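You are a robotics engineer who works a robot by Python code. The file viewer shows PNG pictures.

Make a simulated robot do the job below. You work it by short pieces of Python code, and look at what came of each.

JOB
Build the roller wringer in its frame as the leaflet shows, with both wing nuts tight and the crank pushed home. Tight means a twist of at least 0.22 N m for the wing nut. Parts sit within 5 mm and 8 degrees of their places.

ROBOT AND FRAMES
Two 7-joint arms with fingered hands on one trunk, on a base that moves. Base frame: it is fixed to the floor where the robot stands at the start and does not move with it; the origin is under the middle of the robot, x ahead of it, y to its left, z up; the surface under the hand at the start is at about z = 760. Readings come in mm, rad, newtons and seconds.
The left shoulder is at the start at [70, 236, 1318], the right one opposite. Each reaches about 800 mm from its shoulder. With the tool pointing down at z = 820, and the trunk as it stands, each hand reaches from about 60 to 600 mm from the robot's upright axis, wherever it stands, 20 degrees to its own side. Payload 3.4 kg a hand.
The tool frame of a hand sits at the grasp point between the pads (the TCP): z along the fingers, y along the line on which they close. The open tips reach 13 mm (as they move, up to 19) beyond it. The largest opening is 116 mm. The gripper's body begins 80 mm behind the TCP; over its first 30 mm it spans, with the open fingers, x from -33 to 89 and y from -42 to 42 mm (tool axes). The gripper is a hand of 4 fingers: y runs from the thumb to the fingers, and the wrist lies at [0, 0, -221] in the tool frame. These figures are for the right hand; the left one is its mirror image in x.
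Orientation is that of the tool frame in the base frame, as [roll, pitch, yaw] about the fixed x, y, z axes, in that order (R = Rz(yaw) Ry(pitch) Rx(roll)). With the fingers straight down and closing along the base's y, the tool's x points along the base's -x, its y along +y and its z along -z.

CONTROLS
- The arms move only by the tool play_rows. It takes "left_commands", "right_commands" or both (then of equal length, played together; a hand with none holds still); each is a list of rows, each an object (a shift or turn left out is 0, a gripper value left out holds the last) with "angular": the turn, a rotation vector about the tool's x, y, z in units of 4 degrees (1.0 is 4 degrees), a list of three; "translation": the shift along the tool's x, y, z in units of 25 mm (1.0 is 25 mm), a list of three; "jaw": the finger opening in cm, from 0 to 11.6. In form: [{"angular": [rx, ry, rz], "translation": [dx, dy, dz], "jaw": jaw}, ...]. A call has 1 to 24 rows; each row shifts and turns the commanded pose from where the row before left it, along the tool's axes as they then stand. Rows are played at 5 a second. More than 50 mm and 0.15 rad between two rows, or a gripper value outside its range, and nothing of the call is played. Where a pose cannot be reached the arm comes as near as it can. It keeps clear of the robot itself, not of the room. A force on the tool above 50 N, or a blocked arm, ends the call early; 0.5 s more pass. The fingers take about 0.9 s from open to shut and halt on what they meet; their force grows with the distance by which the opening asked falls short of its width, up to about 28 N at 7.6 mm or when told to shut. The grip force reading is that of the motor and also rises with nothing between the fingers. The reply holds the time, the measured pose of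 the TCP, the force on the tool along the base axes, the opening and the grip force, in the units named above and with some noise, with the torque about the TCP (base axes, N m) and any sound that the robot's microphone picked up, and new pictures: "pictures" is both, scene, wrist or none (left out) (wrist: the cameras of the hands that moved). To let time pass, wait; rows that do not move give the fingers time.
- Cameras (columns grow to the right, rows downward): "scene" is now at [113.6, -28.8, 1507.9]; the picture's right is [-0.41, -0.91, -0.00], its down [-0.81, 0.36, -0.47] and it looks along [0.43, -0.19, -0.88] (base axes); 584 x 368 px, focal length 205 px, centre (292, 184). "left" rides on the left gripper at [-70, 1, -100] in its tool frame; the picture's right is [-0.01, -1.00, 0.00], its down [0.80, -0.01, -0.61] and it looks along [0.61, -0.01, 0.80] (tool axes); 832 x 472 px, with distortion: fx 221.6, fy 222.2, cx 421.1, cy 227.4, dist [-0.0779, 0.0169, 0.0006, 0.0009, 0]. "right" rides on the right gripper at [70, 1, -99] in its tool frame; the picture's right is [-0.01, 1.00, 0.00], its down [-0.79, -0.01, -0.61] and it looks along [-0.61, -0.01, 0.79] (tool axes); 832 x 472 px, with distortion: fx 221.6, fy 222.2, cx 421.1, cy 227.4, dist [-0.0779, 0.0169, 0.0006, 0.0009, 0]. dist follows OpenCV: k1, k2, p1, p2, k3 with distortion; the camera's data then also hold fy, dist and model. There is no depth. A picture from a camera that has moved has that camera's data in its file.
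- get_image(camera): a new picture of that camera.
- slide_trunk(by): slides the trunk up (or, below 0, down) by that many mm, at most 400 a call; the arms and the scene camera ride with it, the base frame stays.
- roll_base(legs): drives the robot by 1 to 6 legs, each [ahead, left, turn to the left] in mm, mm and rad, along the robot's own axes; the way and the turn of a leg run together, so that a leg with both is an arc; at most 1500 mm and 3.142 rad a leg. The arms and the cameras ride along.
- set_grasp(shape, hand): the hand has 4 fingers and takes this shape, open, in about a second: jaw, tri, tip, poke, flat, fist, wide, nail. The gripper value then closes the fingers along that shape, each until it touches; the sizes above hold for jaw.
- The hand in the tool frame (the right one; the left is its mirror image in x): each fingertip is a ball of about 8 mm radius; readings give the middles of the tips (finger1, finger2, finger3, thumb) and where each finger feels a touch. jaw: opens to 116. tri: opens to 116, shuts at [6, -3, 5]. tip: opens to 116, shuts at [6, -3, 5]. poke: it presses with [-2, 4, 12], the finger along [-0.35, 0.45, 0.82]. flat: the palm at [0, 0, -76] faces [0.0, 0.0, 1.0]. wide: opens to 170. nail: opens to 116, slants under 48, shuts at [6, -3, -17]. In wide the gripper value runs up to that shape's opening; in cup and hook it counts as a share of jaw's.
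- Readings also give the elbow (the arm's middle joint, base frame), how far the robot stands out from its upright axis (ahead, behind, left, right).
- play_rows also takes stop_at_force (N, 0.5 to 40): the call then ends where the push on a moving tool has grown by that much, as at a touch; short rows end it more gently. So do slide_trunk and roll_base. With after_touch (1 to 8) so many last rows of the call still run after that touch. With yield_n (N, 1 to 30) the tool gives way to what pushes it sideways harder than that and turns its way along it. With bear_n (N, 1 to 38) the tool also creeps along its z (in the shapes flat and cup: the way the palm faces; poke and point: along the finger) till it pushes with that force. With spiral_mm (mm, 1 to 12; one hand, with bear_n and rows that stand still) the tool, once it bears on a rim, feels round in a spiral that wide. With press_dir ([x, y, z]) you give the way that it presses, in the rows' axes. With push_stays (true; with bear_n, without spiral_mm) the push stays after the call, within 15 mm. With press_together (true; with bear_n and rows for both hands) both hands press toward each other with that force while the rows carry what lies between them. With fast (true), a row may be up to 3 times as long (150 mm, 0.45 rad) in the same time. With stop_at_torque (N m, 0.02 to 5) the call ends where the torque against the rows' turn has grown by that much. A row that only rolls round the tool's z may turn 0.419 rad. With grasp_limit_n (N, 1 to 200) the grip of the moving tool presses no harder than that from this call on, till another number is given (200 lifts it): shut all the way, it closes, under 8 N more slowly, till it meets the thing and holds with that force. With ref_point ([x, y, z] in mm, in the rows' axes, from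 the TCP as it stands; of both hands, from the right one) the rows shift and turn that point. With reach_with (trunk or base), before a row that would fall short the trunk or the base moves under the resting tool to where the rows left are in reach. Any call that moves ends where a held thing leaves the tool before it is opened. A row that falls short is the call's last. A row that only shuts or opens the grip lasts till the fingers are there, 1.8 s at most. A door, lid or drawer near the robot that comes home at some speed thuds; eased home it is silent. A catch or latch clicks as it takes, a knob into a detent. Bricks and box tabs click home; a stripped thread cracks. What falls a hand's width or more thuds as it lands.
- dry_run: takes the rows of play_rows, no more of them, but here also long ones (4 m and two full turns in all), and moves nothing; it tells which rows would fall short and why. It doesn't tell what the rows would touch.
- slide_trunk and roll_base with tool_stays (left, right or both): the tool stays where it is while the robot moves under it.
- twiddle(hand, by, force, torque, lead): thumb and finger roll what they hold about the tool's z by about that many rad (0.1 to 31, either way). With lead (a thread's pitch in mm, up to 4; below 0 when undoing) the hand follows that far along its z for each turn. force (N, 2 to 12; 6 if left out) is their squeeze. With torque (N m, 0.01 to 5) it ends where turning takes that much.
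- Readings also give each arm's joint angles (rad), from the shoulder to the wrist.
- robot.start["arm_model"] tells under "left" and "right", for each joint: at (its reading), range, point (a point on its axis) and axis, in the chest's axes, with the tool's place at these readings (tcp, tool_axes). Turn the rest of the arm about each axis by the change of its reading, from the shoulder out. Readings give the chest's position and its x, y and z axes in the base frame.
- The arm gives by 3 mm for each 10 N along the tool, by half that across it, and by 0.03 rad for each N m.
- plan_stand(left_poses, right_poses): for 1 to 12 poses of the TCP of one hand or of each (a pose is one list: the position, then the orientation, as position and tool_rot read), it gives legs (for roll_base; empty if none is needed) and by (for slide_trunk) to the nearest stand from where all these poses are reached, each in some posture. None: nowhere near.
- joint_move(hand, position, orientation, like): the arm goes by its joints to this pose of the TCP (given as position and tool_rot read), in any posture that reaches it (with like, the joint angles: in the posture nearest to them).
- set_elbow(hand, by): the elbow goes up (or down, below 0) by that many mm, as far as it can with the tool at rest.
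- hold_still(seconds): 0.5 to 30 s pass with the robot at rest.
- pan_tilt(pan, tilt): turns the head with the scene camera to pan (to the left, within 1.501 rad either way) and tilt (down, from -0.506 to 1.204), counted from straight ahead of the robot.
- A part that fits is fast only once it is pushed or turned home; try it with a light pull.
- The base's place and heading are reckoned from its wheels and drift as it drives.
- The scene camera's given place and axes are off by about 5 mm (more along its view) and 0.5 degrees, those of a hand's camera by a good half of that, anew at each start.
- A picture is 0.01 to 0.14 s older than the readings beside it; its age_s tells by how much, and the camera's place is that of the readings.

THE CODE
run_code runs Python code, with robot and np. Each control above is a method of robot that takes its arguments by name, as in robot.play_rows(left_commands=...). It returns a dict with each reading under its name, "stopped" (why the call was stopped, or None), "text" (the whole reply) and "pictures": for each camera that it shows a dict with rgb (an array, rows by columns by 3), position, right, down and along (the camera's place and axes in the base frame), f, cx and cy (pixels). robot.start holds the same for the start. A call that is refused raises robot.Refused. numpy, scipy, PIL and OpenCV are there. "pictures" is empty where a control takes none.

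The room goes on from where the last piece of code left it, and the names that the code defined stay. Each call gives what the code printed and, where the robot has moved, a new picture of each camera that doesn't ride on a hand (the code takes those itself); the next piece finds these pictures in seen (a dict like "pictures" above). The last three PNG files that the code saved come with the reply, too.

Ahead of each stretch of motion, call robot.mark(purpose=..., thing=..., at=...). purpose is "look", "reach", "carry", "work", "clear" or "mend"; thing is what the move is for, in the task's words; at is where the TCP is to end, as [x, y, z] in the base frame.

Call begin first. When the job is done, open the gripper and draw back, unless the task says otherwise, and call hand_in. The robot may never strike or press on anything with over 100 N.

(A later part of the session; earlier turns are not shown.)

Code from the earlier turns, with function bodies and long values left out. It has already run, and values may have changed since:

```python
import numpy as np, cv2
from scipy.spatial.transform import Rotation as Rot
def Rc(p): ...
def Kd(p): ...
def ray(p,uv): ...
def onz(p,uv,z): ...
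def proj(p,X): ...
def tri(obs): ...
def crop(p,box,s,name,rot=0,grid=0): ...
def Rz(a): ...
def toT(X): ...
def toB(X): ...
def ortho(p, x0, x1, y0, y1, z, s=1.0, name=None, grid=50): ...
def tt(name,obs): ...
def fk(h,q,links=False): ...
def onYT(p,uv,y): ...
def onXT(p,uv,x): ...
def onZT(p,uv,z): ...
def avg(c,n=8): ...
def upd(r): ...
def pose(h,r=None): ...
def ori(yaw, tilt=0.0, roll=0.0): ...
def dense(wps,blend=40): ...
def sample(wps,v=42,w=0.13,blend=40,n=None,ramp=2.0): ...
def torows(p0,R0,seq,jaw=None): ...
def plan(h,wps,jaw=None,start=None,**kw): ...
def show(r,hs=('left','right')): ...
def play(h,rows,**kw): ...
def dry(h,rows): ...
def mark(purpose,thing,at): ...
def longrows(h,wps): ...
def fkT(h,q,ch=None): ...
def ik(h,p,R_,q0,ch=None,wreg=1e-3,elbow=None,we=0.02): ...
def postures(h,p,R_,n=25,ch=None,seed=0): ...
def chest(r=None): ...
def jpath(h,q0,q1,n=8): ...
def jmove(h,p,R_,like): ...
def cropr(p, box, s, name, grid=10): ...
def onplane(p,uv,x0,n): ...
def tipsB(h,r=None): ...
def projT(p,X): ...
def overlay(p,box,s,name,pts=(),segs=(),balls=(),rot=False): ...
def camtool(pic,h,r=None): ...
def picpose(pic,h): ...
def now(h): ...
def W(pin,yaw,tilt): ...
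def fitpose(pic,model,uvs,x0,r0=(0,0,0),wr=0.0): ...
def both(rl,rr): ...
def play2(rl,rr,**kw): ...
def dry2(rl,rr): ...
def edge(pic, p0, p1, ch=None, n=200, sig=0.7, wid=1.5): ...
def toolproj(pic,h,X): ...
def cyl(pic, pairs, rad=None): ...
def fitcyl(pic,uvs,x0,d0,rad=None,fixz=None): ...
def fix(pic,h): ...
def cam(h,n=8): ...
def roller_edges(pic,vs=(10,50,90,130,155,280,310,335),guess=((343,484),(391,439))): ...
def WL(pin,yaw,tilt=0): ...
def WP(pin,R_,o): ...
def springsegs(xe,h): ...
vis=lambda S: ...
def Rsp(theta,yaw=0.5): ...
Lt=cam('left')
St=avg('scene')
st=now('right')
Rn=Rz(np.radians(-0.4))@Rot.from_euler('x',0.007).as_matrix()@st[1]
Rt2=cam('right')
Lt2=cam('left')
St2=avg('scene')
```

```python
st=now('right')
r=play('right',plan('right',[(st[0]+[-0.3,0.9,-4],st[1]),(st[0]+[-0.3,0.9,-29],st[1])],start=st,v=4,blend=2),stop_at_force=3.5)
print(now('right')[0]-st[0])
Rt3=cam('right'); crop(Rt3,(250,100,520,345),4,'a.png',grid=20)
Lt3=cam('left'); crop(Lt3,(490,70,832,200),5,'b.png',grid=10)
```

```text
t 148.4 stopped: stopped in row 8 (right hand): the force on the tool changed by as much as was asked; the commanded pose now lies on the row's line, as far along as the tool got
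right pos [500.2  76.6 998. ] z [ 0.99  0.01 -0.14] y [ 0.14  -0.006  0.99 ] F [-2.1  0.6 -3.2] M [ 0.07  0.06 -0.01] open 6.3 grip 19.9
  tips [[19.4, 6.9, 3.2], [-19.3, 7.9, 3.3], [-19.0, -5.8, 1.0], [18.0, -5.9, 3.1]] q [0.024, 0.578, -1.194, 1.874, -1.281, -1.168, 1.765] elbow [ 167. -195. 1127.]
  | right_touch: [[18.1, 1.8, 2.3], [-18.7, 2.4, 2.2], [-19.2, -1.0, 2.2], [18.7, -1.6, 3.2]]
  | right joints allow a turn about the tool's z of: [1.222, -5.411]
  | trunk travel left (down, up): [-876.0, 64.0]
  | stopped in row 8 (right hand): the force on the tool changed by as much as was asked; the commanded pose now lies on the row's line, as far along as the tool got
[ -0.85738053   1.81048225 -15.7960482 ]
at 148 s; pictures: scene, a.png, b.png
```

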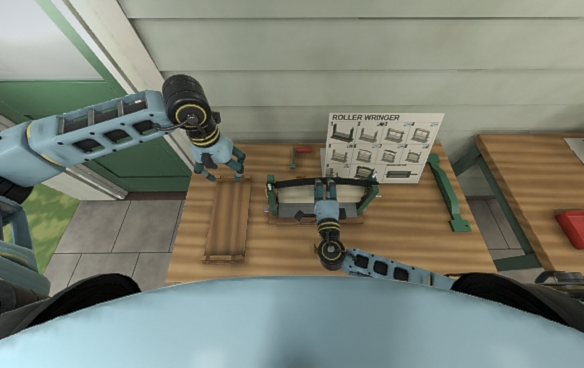

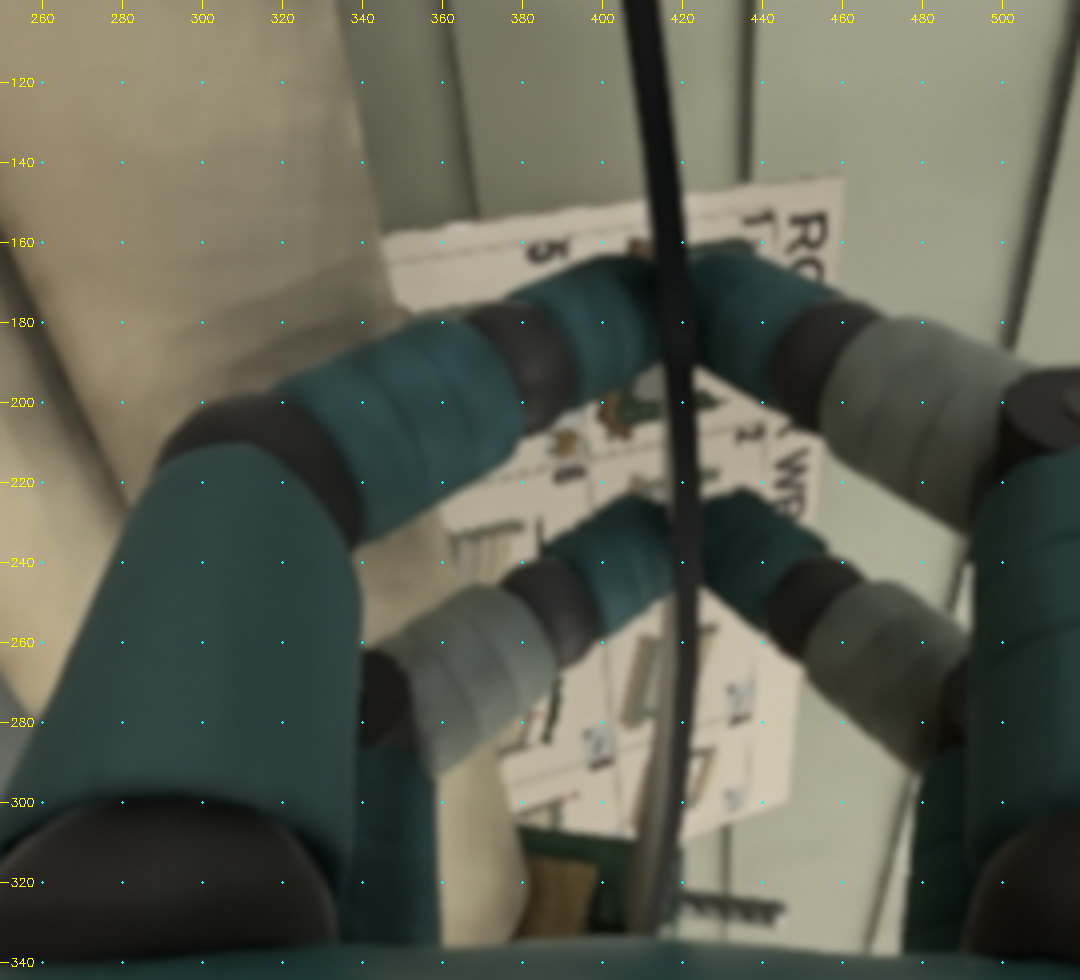

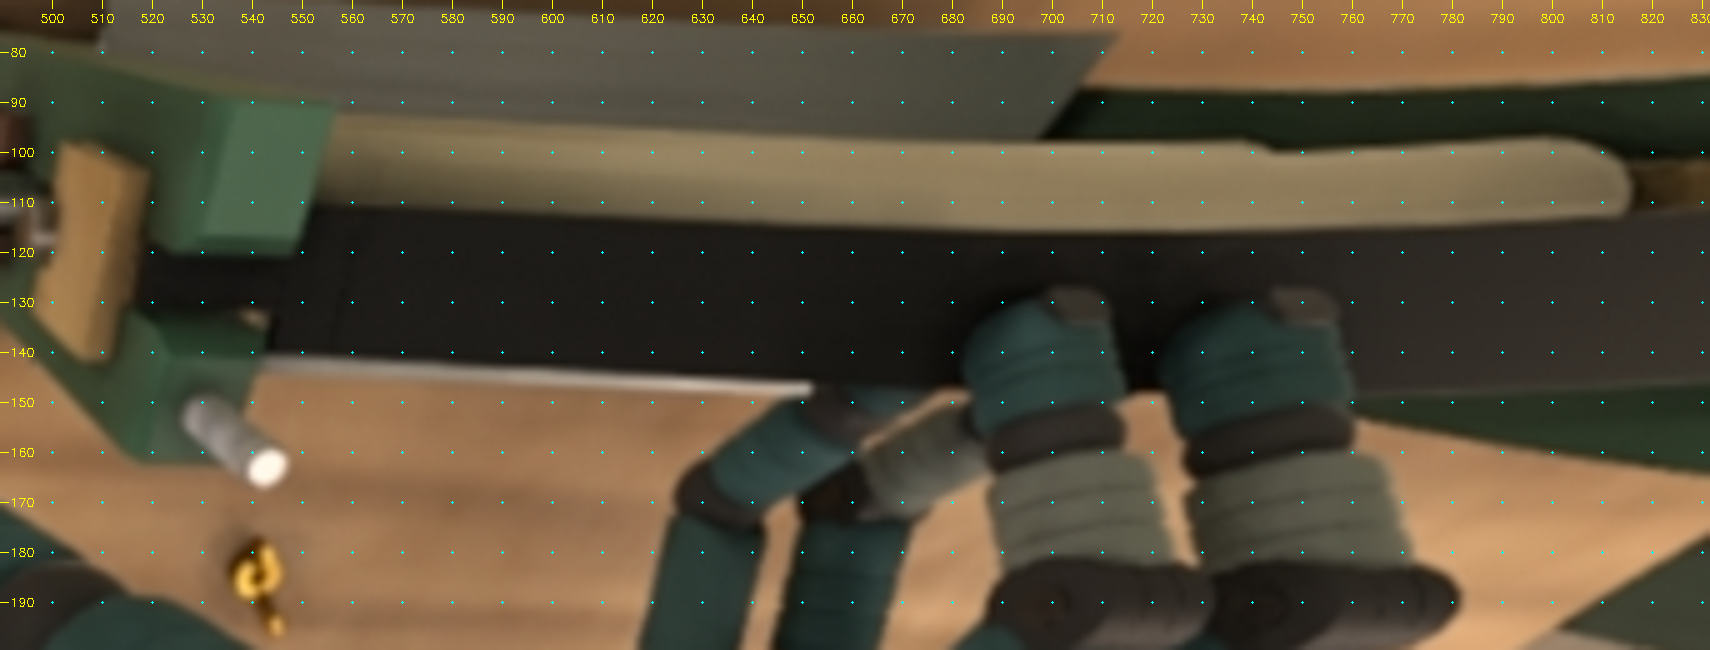

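```python
import inspect
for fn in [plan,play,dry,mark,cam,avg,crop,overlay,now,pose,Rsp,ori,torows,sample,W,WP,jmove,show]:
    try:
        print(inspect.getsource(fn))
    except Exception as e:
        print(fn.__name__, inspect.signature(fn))
S=avg('scene'); Rr=cam('right'); Ll=cam('left')
crop(S,(250,150,420,230),7,'a.png')
crop(Rr,(0,0,832,472),1.5,'b.png')
crop(Ll,(380,40,700,260),4,'c.png')
```

```text
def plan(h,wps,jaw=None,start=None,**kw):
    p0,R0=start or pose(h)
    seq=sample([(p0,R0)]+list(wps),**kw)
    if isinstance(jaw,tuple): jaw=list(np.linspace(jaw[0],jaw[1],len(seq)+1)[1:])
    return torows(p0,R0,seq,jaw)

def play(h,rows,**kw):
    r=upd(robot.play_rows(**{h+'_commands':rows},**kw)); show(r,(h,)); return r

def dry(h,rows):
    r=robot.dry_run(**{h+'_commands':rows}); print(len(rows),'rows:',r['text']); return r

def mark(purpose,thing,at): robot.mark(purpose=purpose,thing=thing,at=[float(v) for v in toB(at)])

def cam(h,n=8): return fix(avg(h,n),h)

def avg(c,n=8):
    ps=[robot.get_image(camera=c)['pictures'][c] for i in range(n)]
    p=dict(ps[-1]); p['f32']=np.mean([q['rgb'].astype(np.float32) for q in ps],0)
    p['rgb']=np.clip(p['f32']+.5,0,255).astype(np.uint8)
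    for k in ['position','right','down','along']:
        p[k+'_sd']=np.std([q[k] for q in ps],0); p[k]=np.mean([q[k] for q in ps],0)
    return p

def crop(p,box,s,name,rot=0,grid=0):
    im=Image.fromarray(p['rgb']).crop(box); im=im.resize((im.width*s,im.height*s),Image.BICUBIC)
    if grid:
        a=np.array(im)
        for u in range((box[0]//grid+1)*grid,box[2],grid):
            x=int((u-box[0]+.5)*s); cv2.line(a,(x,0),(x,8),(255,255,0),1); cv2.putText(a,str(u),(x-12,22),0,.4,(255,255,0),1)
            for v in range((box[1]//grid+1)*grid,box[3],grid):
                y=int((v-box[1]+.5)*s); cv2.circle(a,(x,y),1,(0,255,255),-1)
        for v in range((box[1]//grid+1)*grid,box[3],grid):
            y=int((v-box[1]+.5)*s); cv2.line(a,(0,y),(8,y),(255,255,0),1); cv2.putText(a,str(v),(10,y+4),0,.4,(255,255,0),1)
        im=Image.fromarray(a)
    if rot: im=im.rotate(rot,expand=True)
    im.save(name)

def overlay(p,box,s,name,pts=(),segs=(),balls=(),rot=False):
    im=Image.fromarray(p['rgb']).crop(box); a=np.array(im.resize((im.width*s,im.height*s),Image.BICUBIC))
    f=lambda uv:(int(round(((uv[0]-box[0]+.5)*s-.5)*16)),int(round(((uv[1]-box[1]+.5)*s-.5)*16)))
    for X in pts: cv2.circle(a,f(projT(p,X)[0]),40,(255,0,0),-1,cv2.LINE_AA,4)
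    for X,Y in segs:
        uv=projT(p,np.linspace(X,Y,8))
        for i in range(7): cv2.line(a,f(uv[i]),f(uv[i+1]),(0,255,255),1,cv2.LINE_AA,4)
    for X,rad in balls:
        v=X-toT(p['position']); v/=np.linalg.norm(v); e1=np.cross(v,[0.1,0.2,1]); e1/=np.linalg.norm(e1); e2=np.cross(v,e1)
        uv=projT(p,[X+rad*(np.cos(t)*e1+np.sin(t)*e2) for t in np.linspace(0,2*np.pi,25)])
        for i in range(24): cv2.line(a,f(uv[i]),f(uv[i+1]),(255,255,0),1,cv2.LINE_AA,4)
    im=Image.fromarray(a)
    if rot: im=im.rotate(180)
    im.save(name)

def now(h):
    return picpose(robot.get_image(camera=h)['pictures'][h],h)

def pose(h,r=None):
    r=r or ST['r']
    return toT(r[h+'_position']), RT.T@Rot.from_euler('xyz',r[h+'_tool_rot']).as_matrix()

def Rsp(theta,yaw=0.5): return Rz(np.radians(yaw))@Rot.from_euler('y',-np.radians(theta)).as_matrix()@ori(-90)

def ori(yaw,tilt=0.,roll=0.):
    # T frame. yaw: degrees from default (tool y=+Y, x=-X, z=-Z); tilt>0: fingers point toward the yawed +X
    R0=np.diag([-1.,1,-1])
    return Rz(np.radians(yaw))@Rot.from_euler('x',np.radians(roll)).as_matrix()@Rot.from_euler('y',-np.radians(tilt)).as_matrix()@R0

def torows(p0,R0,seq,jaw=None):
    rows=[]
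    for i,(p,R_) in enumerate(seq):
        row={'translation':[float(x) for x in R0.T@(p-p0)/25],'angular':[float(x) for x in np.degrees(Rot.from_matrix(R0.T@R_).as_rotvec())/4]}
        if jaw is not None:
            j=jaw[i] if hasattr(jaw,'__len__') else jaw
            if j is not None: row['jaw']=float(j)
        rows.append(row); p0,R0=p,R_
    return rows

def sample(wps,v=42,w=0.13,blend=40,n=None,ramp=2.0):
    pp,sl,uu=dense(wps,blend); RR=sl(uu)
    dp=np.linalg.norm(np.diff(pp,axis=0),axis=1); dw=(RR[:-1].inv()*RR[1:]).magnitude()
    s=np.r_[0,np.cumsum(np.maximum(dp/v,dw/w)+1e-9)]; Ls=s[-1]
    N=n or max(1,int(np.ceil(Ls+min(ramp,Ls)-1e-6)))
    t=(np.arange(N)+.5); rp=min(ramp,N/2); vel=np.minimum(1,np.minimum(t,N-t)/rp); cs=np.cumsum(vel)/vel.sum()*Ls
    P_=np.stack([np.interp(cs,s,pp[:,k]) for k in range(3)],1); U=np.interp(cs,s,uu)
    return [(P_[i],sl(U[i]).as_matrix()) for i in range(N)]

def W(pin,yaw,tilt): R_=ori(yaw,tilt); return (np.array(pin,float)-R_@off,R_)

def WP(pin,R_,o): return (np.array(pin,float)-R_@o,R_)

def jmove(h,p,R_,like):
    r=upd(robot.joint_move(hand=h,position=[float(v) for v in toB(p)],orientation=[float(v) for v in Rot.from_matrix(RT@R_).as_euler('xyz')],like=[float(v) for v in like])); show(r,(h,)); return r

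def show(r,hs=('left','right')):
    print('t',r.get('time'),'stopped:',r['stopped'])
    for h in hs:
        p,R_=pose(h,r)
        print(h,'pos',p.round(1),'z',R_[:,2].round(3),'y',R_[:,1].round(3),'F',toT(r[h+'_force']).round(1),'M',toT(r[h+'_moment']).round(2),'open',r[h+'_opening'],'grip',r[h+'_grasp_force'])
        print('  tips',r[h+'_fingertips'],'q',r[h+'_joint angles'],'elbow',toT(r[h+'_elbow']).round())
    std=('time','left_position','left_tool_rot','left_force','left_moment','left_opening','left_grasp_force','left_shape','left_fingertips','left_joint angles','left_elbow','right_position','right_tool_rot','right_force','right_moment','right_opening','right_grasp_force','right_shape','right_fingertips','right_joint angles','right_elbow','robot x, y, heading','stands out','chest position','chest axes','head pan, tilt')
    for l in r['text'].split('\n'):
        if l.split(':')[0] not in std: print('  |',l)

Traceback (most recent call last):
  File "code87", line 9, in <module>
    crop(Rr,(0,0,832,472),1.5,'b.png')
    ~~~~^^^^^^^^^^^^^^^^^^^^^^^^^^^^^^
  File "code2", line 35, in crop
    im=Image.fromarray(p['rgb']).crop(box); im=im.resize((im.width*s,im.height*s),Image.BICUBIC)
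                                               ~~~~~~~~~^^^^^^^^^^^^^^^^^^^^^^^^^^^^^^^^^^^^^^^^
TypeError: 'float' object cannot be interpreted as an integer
at 148 s; pictures: a.png
```

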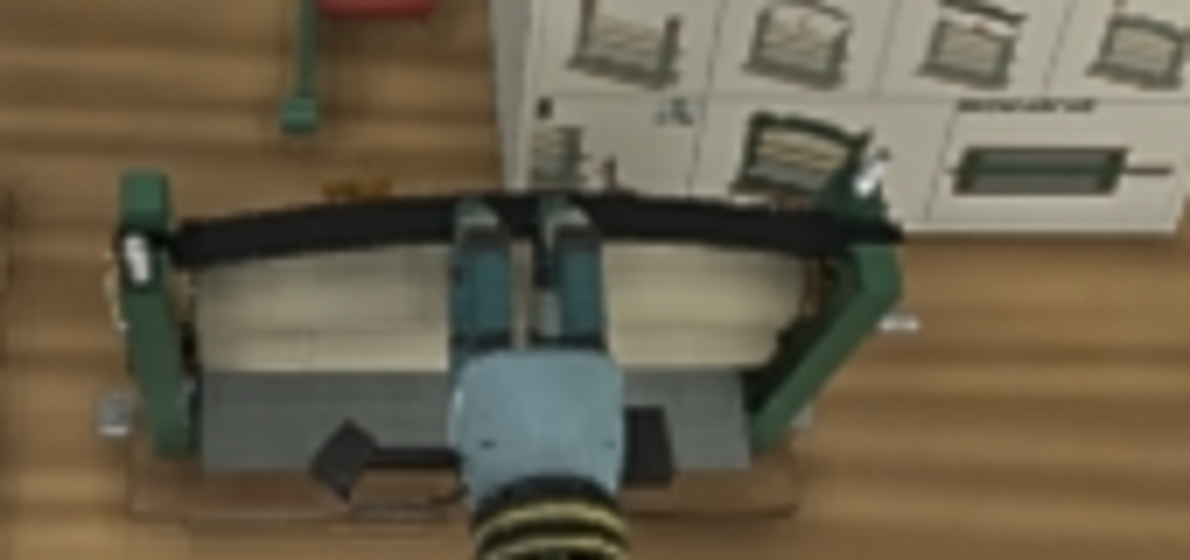

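```python
crop(S,(355,168,395,205),24,'a.png')
crop(Rr,(0,0,832,472),2,'b.png')
crop(Ll,(380,40,700,260),4,'c.png')
print(now('right'))
```

```text
(array([499.58301264,  78.1995399 , 999.08799983]), array([[-0.00854594,  0.13957318,  0.99017488],
       [ 0.99994129, -0.00540358,  0.00939191],
       [ 0.00666135,  0.99019702, -0.1395188 ]]))
at 148 s; pictures: a.png, b.png, c.png
```

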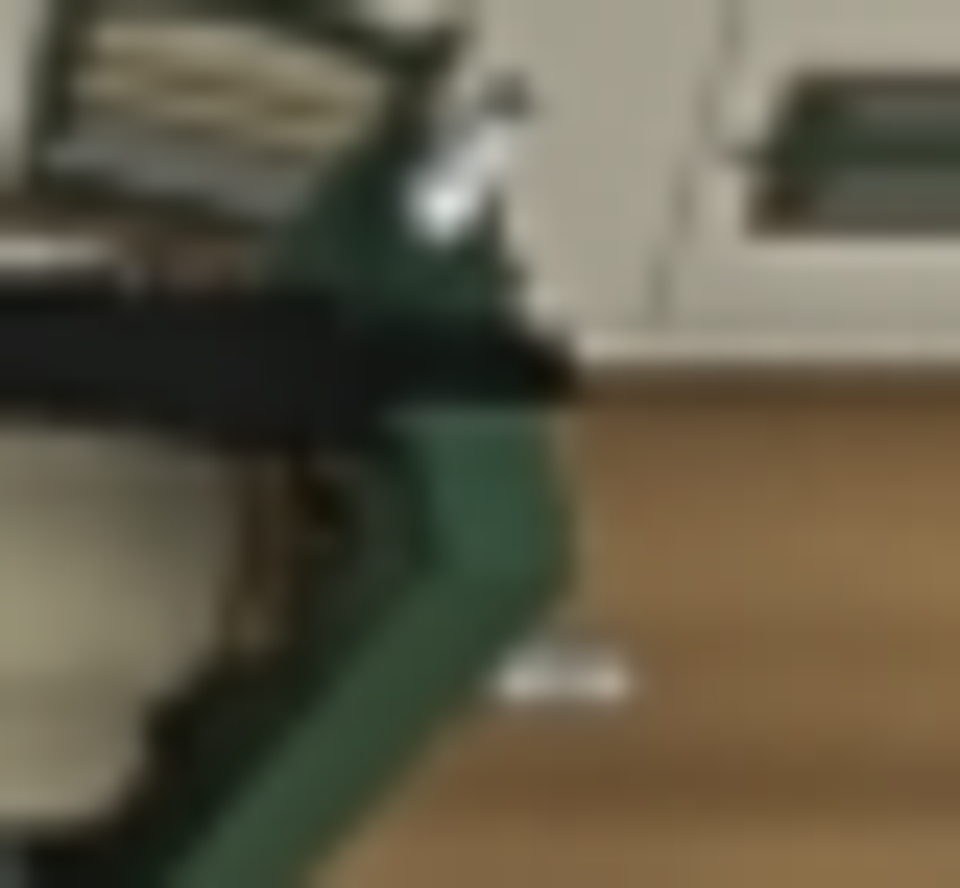

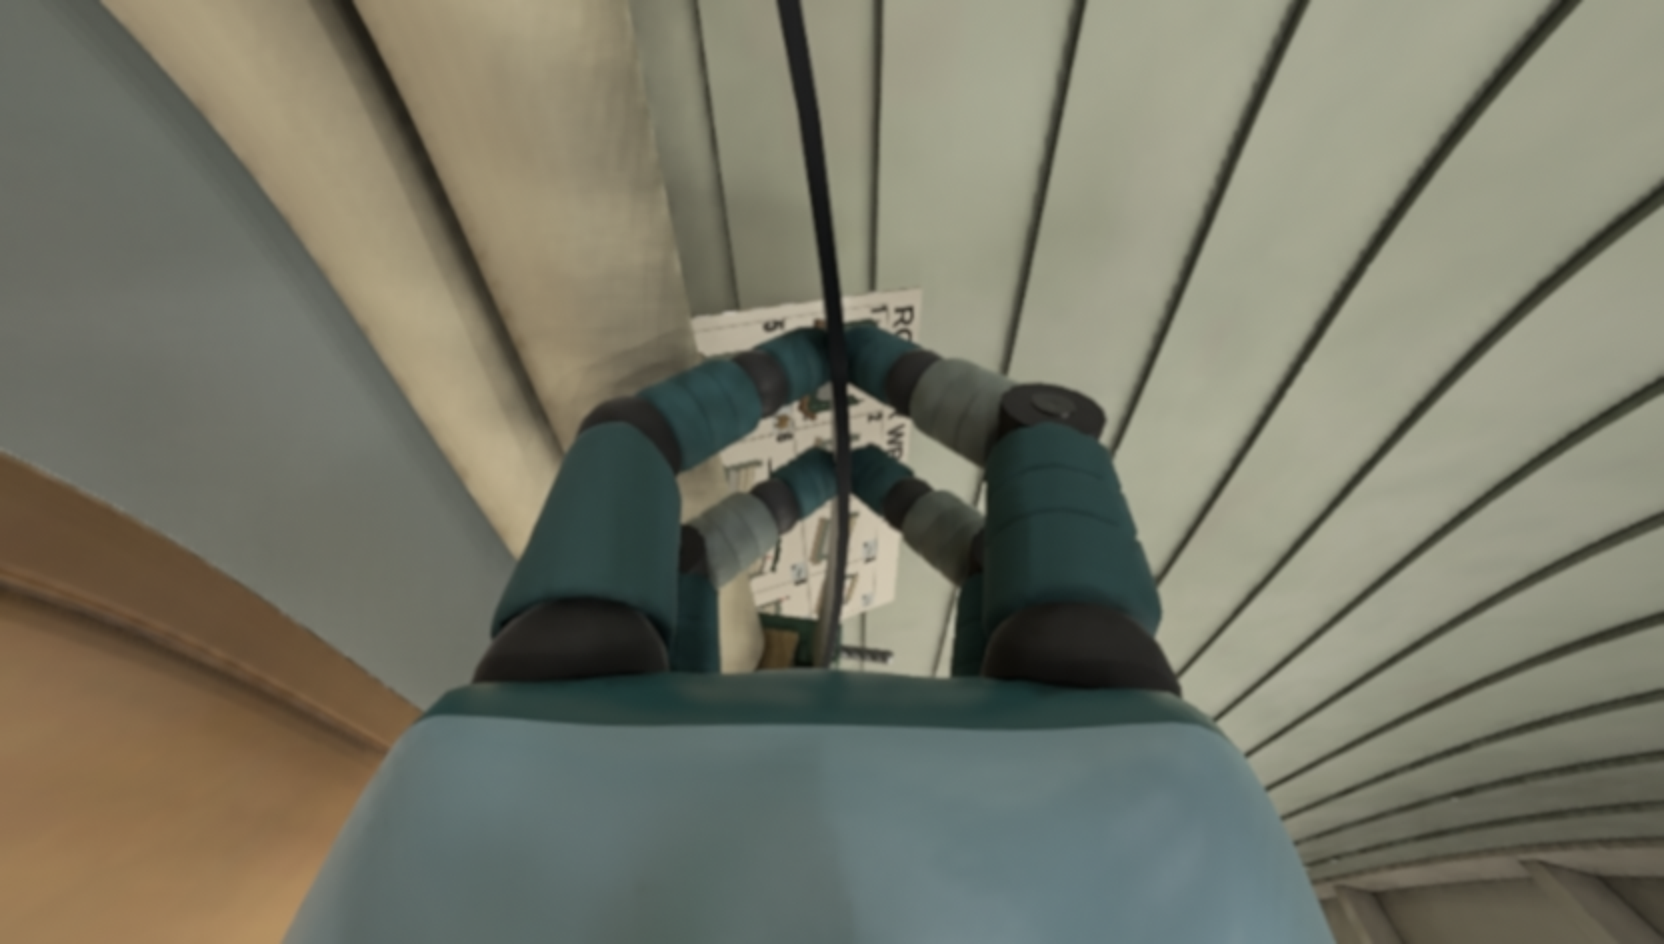

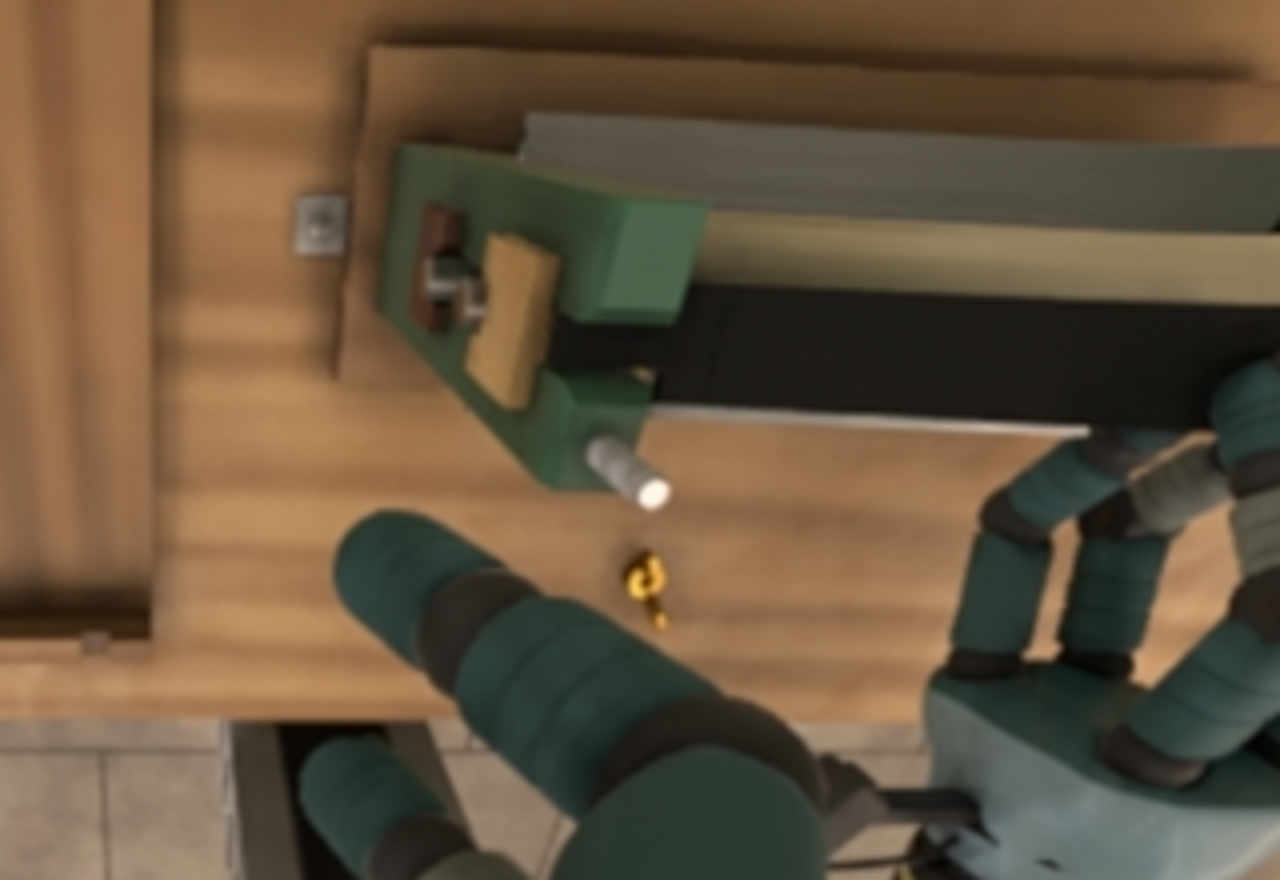

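```python
crop(Rr,(360,280,460,345),12,'a.png',grid=10)
# enhanced
p=dict(Rr); f=Rr['f32'].copy(); f=255*(np.clip(f/120,0,1))**0.7; p['rgb']=f.astype(np.uint8)
overlay(p,(360,280,460,345),12,'b.png',segs=[(np.array([511.5,-77,989.5]),np.array([511.5,-77,967])),(np.array([511.5,-77,989.5]),np.array([536.5,-77,989.5])),(np.array([511.5,-98,989.5]),np.array([511.5,-77,989.5])),(np.array([525,-87.5,989.5]),np.array([525,-87.5,1018.5]))])
p=dict(S); f=S['f32'].copy(); f=255*(np.clip(f/140,0,1))**0.7; p['rgb']=f.astype(np.uint8)
overlay(p,(355,168,395,205),24,'c.png',segs=[(np.array([511.5,-77,989.5]),np.array([511.5,-98,989.5])),(np.array([497.5,-77,989.5]),np.array([497.5,-98,989.5])),(np.array([472.5,-77,989.5]),np.array([472.5,-98,989.5])),(np.array([525,-87.5,989.5]),np.array([525,-87.5,1018.5]))])
```

```text
at 148 s; pictures: a.png, b.png, c.png
```

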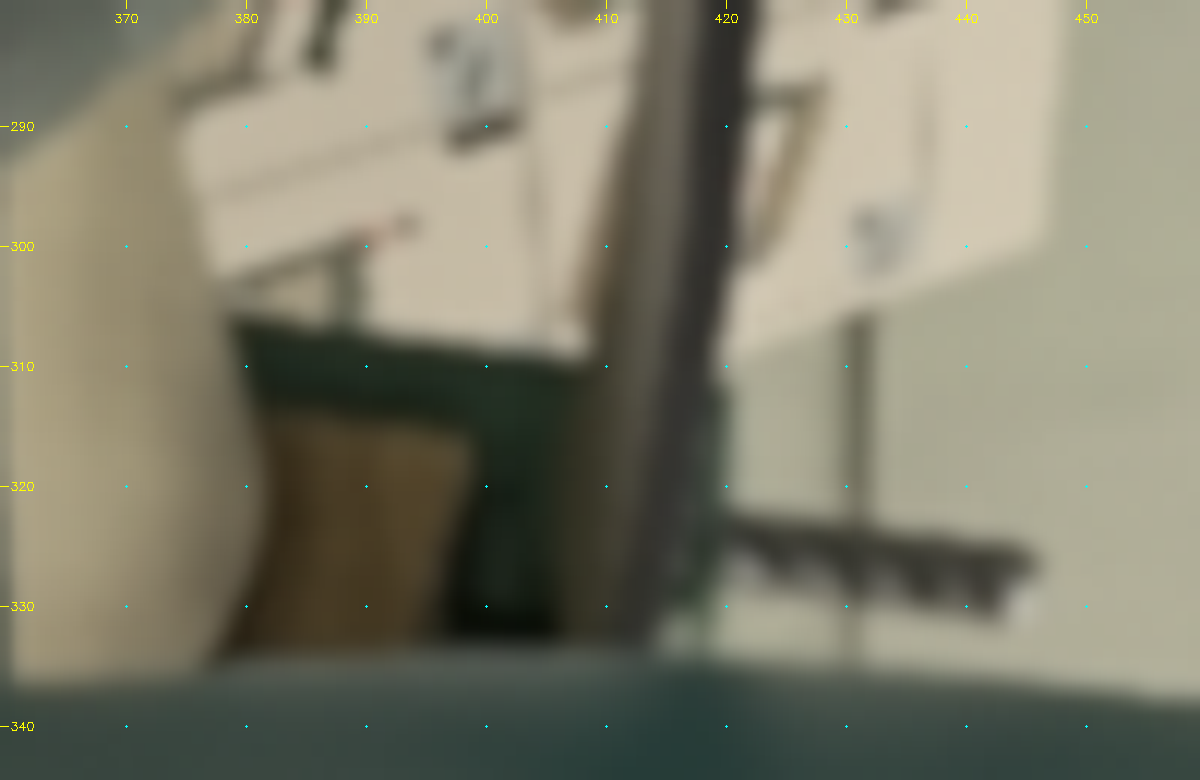

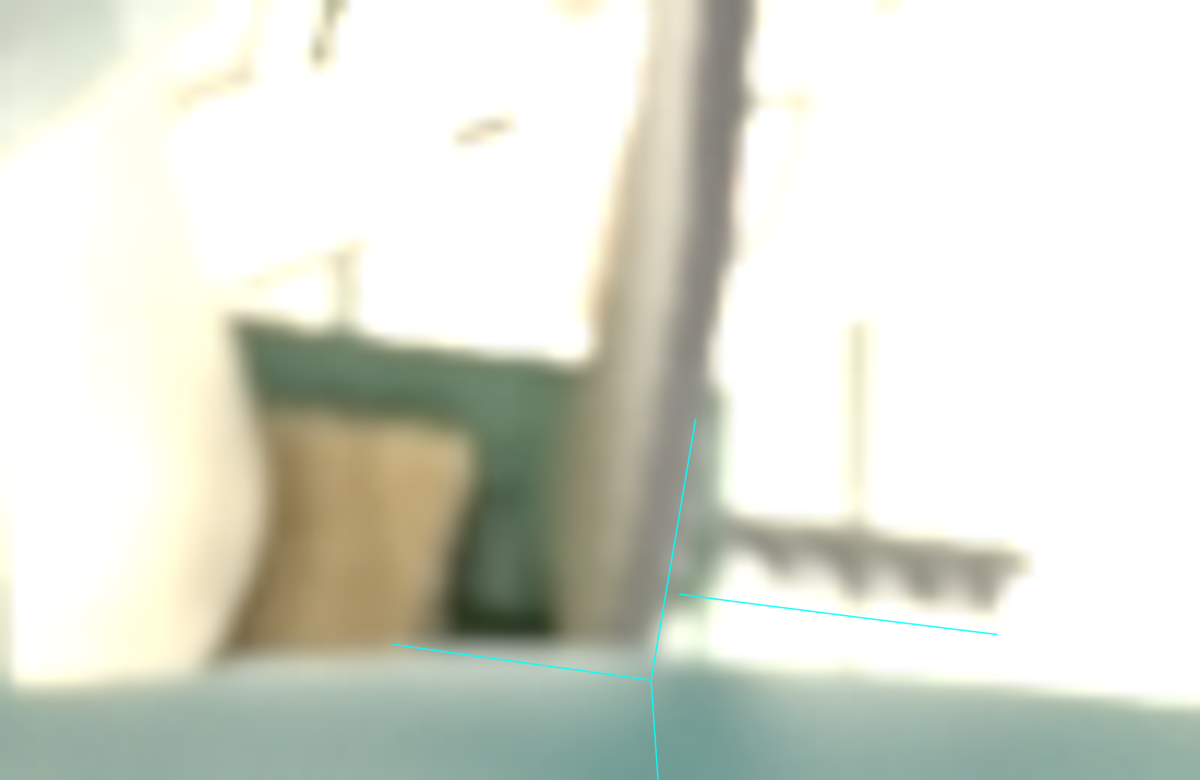

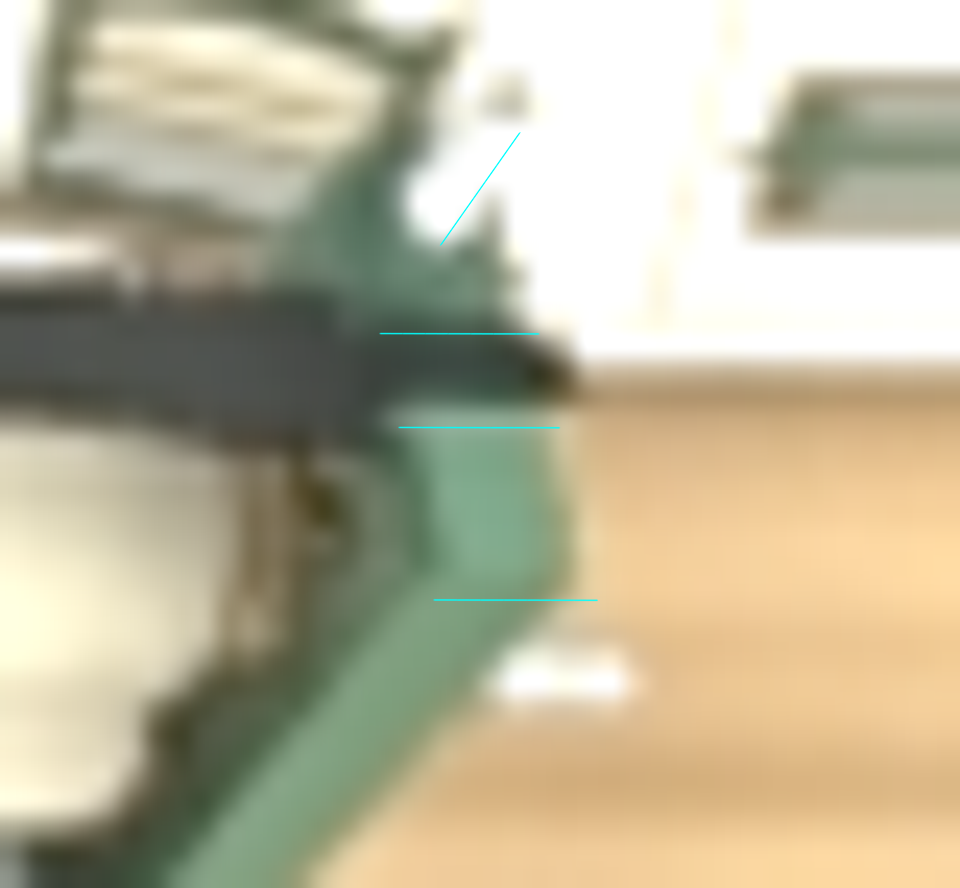

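```python
r=upd(robot.hold_still(seconds=0.5)); show(r)
print(r['text'])
```

```text
t 148.9 stopped: None
left pos [ 480.3  350.9 1101.4] z [ 0.002 -0.004 -1.   ] y [-0.007  1.    -0.004] F [1.  0.4 0.5] M [0.01 0.   0.  ] open 48.7 grip 0.2
  tips [[-19.1, 32.1, 5.1], [19.3, 32.7, 4.9], [19.3, -31.2, 4.0], [-17.9, -32.5, 3.9]] q [1.281, 0.956, -1.407, 2.11, -1.752, 1.588, -0.428] elbow [ 323.  612. 1322.]
right pos [500.3  76.5 998.3] z [ 0.99  0.01 -0.14] y [ 0.14  -0.006  0.99 ] F [-1.1  0.9 -3.3] M [ 0.06  0.03 -0.04] open 6.3 grip 19.9
  tips [[19.4, 6.9, 3.2], [-19.3, 7.9, 3.3], [-19.0, -5.8, 1.0], [18.0, -5.9, 3.1]] q [0.024, 0.578, -1.192, 1.874, -1.281, -1.168, 1.765] elbow [ 166. -191. 1125.]
  | left_mean force: [-0.09, -0.14, 0.13]
  | right_mean force: [-0.79, 2.08, -3.32]
  | right_touch: [[17.9, 2.3, 2.1], [-19.2, 3.0, 2.0], [-18.5, -1.1, 2.5], [19.4, -1.7, 2.9]]
  | trunk travel left (down, up): [-876.0, 64.0]
time: 148.9
left_position: [581.3, 126.1, 1101.4]
left_tool_rot: [-3.138, 0.002, 2.731]
left_force: [1.1, 0.0, 0.5]
left_mean force: [-0.09, -0.14, 0.13]
left_moment: [0.01, 0.0, 0.0]
left_opening: 48.7
left_grasp_force: 0.2
left_shape: jaw
left_fingertips: [[-19.1, 32.1, 5.1], [19.3, 32.7, 4.9], [19.3, -31.2, 4.0], [-17.9, -32.5, 3.9]]
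left_joint angles: [1.281, 0.956, -1.407, 2.11, -1.752, 1.588, -0.428]
left_elbow: [543.1, 428.9, 1321.6]
right_position: [488.3, -132.9, 998.3]
right_tool_rot: [1.711, -0.007, 1.163]
right_force: [-0.6, 1.3, -3.3]
right_mean force: [-0.79, 2.08, -3.32]
right_moment: [0.07, 0.0, -0.04]
right_opening: 6.3
right_grasp_force: 19.9
right_shape: tip
right_fingertips: [[19.4, 6.9, 3.2], [-19.3, 7.9, 3.3], [-19.0, -5.8, 1.0], [18.0, -5.9, 3.1]]
right_touch: [[17.9, 2.3, 2.1], [-19.2, 3.0, 2.0], [-18.5, -1.1, 2.5], [19.4, -1.7, 2.9]]
right_joint angles: [0.024, 0.578, -1.192, 1.874, -1.281, -1.168, 1.765]
right_elbow: [74.3, -241.7, 1125.0]
trunk travel left (down, up): [-876.0, 64.0]
robot x, y, heading: [142.3, 122.7, -0.412]
stands out: [495.0, 263.0, 509.0, 431.0]
chest position: [144.1, 121.5, 1369.2]
chest axes: [[0.9149, -0.4037, -0.0018], [0.4037, 0.9149, -0.0006], [0.0019, -0.0002, 1.0]]
head pan, tilt: [0.0, 1.08]
at 149 s; pictures: scene
```

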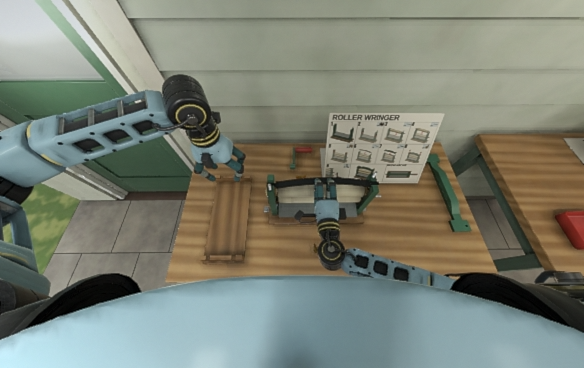

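```python
Ll=cam('left',12); S=avg('scene',16)
p=dict(Ll); f=Ll['f32'].copy(); f=255*(np.clip(f/150,0,1))**0.6; p['rgb']=f.astype(np.uint8)
crop(p,(500,95,580,160),14,'a.png',grid=10)
p=dict(S); f=S['f32'].copy(); f=255*(np.clip(f/150,0,1))**0.6; p['rgb']=f.astype(np.uint8)
crop(p,(260,168,300,205),24,'b.png',grid=5)
crop(p,(355,168,395,205),24,'c.png',grid=5)
print(toT(Ll['position']),toT(S['position']))
```

```text
[ 549.98760532  348.58952201 1199.70845111] [ 198.77300435  171.1762622  1558.4       ]
at 149 s; pictures: a.png, b.png, c.png
```

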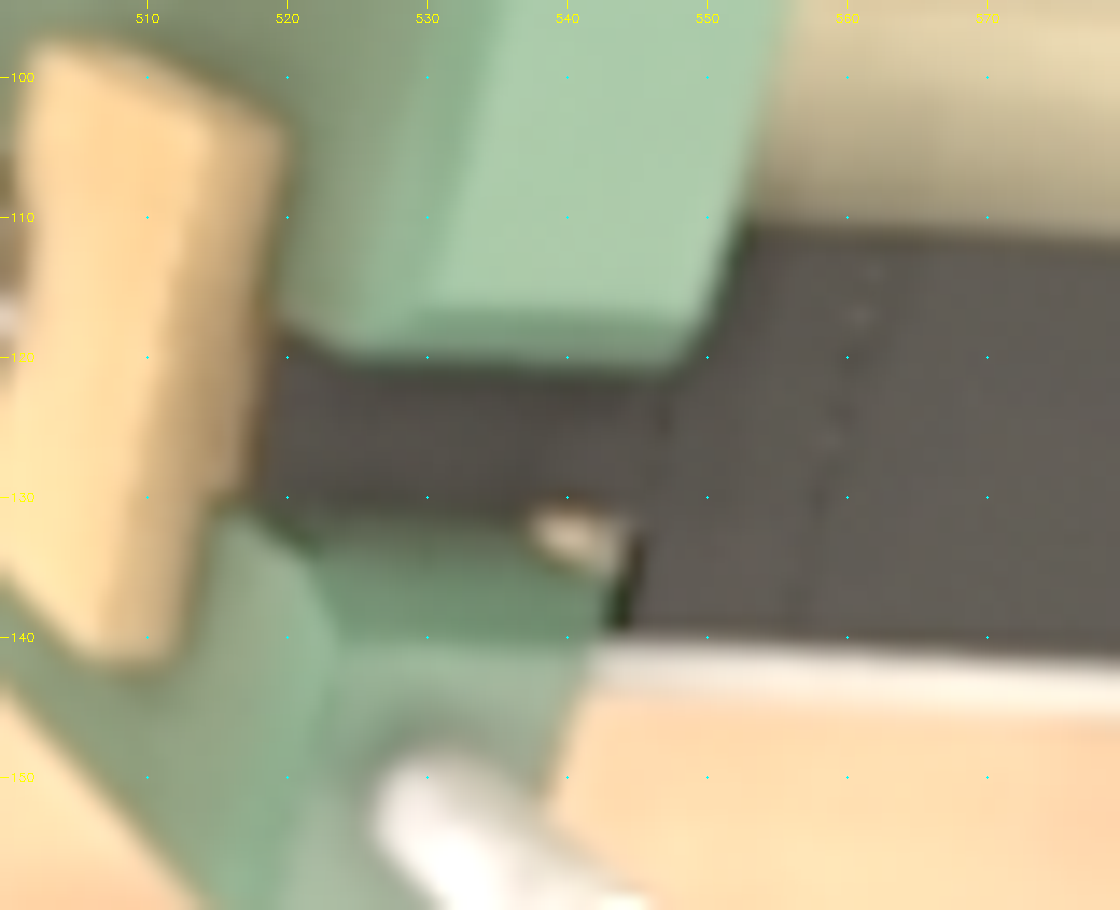

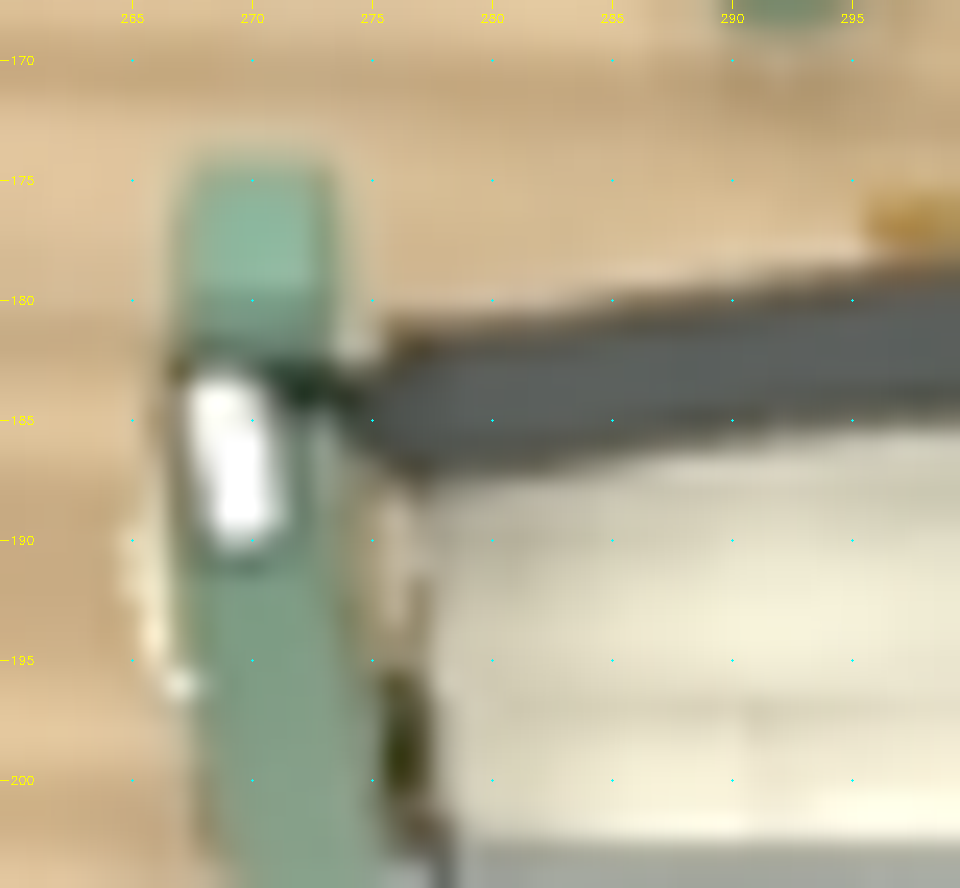

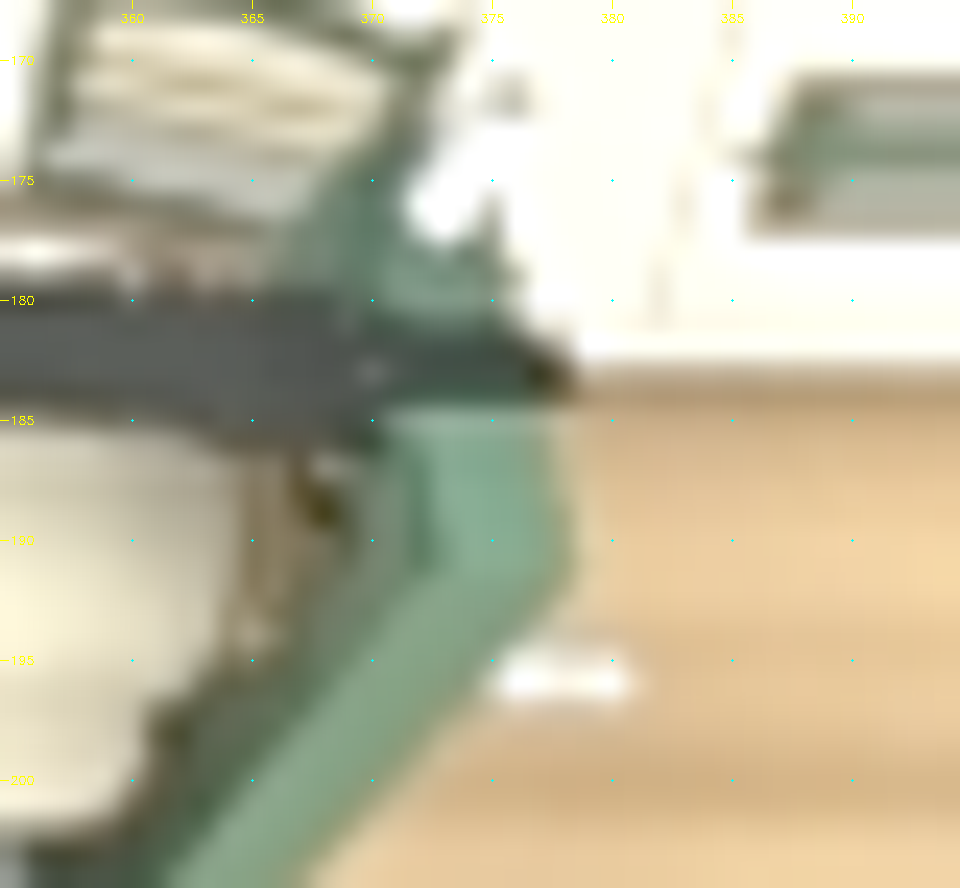

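```python
p0,R0=pose('right')
mark('carry','leaf spring',[499.5,79.7,985])
seq=[(p0+np.array([-0.3,1.8,0.0]),R0),(p0+np.array([-0.5,3.1,-1.0]),R0),(p0+np.array([-0.5,3.1,-4.0]),R0),(p0+np.array([-0.5,3.1,-8.0]),R0),(p0+np.array([-0.5,3.1,-11.0]),R0),(p0+np.array([-0.5,3.1,-13.5]),R0)]
rows=torows(p0,R0,seq)
r=play('right',rows,stop_at_force=4)
S=avg('scene',12); Rr=cam('right'); Ll=cam('left')
def enh(P,m=150,g=0.6):
    p=dict(P); f=P['f32'].copy(); f=255*(np.clip(f/m,0,1))**g; p['rgb']=f.astype(np.uint8); return p
crop(enh(S),(255,160,400,215),9,'a.png')
crop(Rr,(220,100,620,380),3,'b.png')
crop(enh(Ll),(480,70,640,180),7,'c.png',grid=10)
print(now('right'))
```

```text
t 150.8 stopped: stopped in row 6 (right hand): the force on the tool changed by as much as was asked; the commanded pose now lies on the row's line, as far along as the tool got
right pos [498.2  79.5 989.7] z [ 0.99   0.01  -0.138] y [ 0.138 -0.006  0.99 ] F [-1.1 -0.3 -1.8] M [0.09 0.03 0.03] open 6.4 grip 19.2
  tips [[18.6, 8.2, 3.4], [-19.3, 7.9, 3.3], [-19.0, -5.8, 1.0], [18.0, -5.9, 3.1]] q [0.023, 0.56, -1.197, 1.836, -1.302, -1.164, 1.791] elbow [ 164. -190. 1121.]
  | right_touch: [[17.7, 3.0, 3.0], [-17.6, 3.3, 2.1], [-18.7, -0.6, 1.2], [19.3, -0.7, 3.5]]
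  | right joints allow a turn about the tool's z of: [1.222, -5.411]
  | trunk travel left (down, up): [-876.0, 64.0]
  | stopped in row 6 (right hand): the force on the tool changed by as much as was asked; the commanded pose now lies on the row's line, as far along as the tool got
(array([498.62240958,  80.69913961, 991.58982059]), array([[-0.00762743,  0.13865453,  0.99031144],
       [ 0.99992626, -0.0083008 ,  0.00886369],
       [ 0.00944937,  0.99030602, -0.13858099]]))
at 151 s; pictures: scene, a.png, b.png, c.png
```

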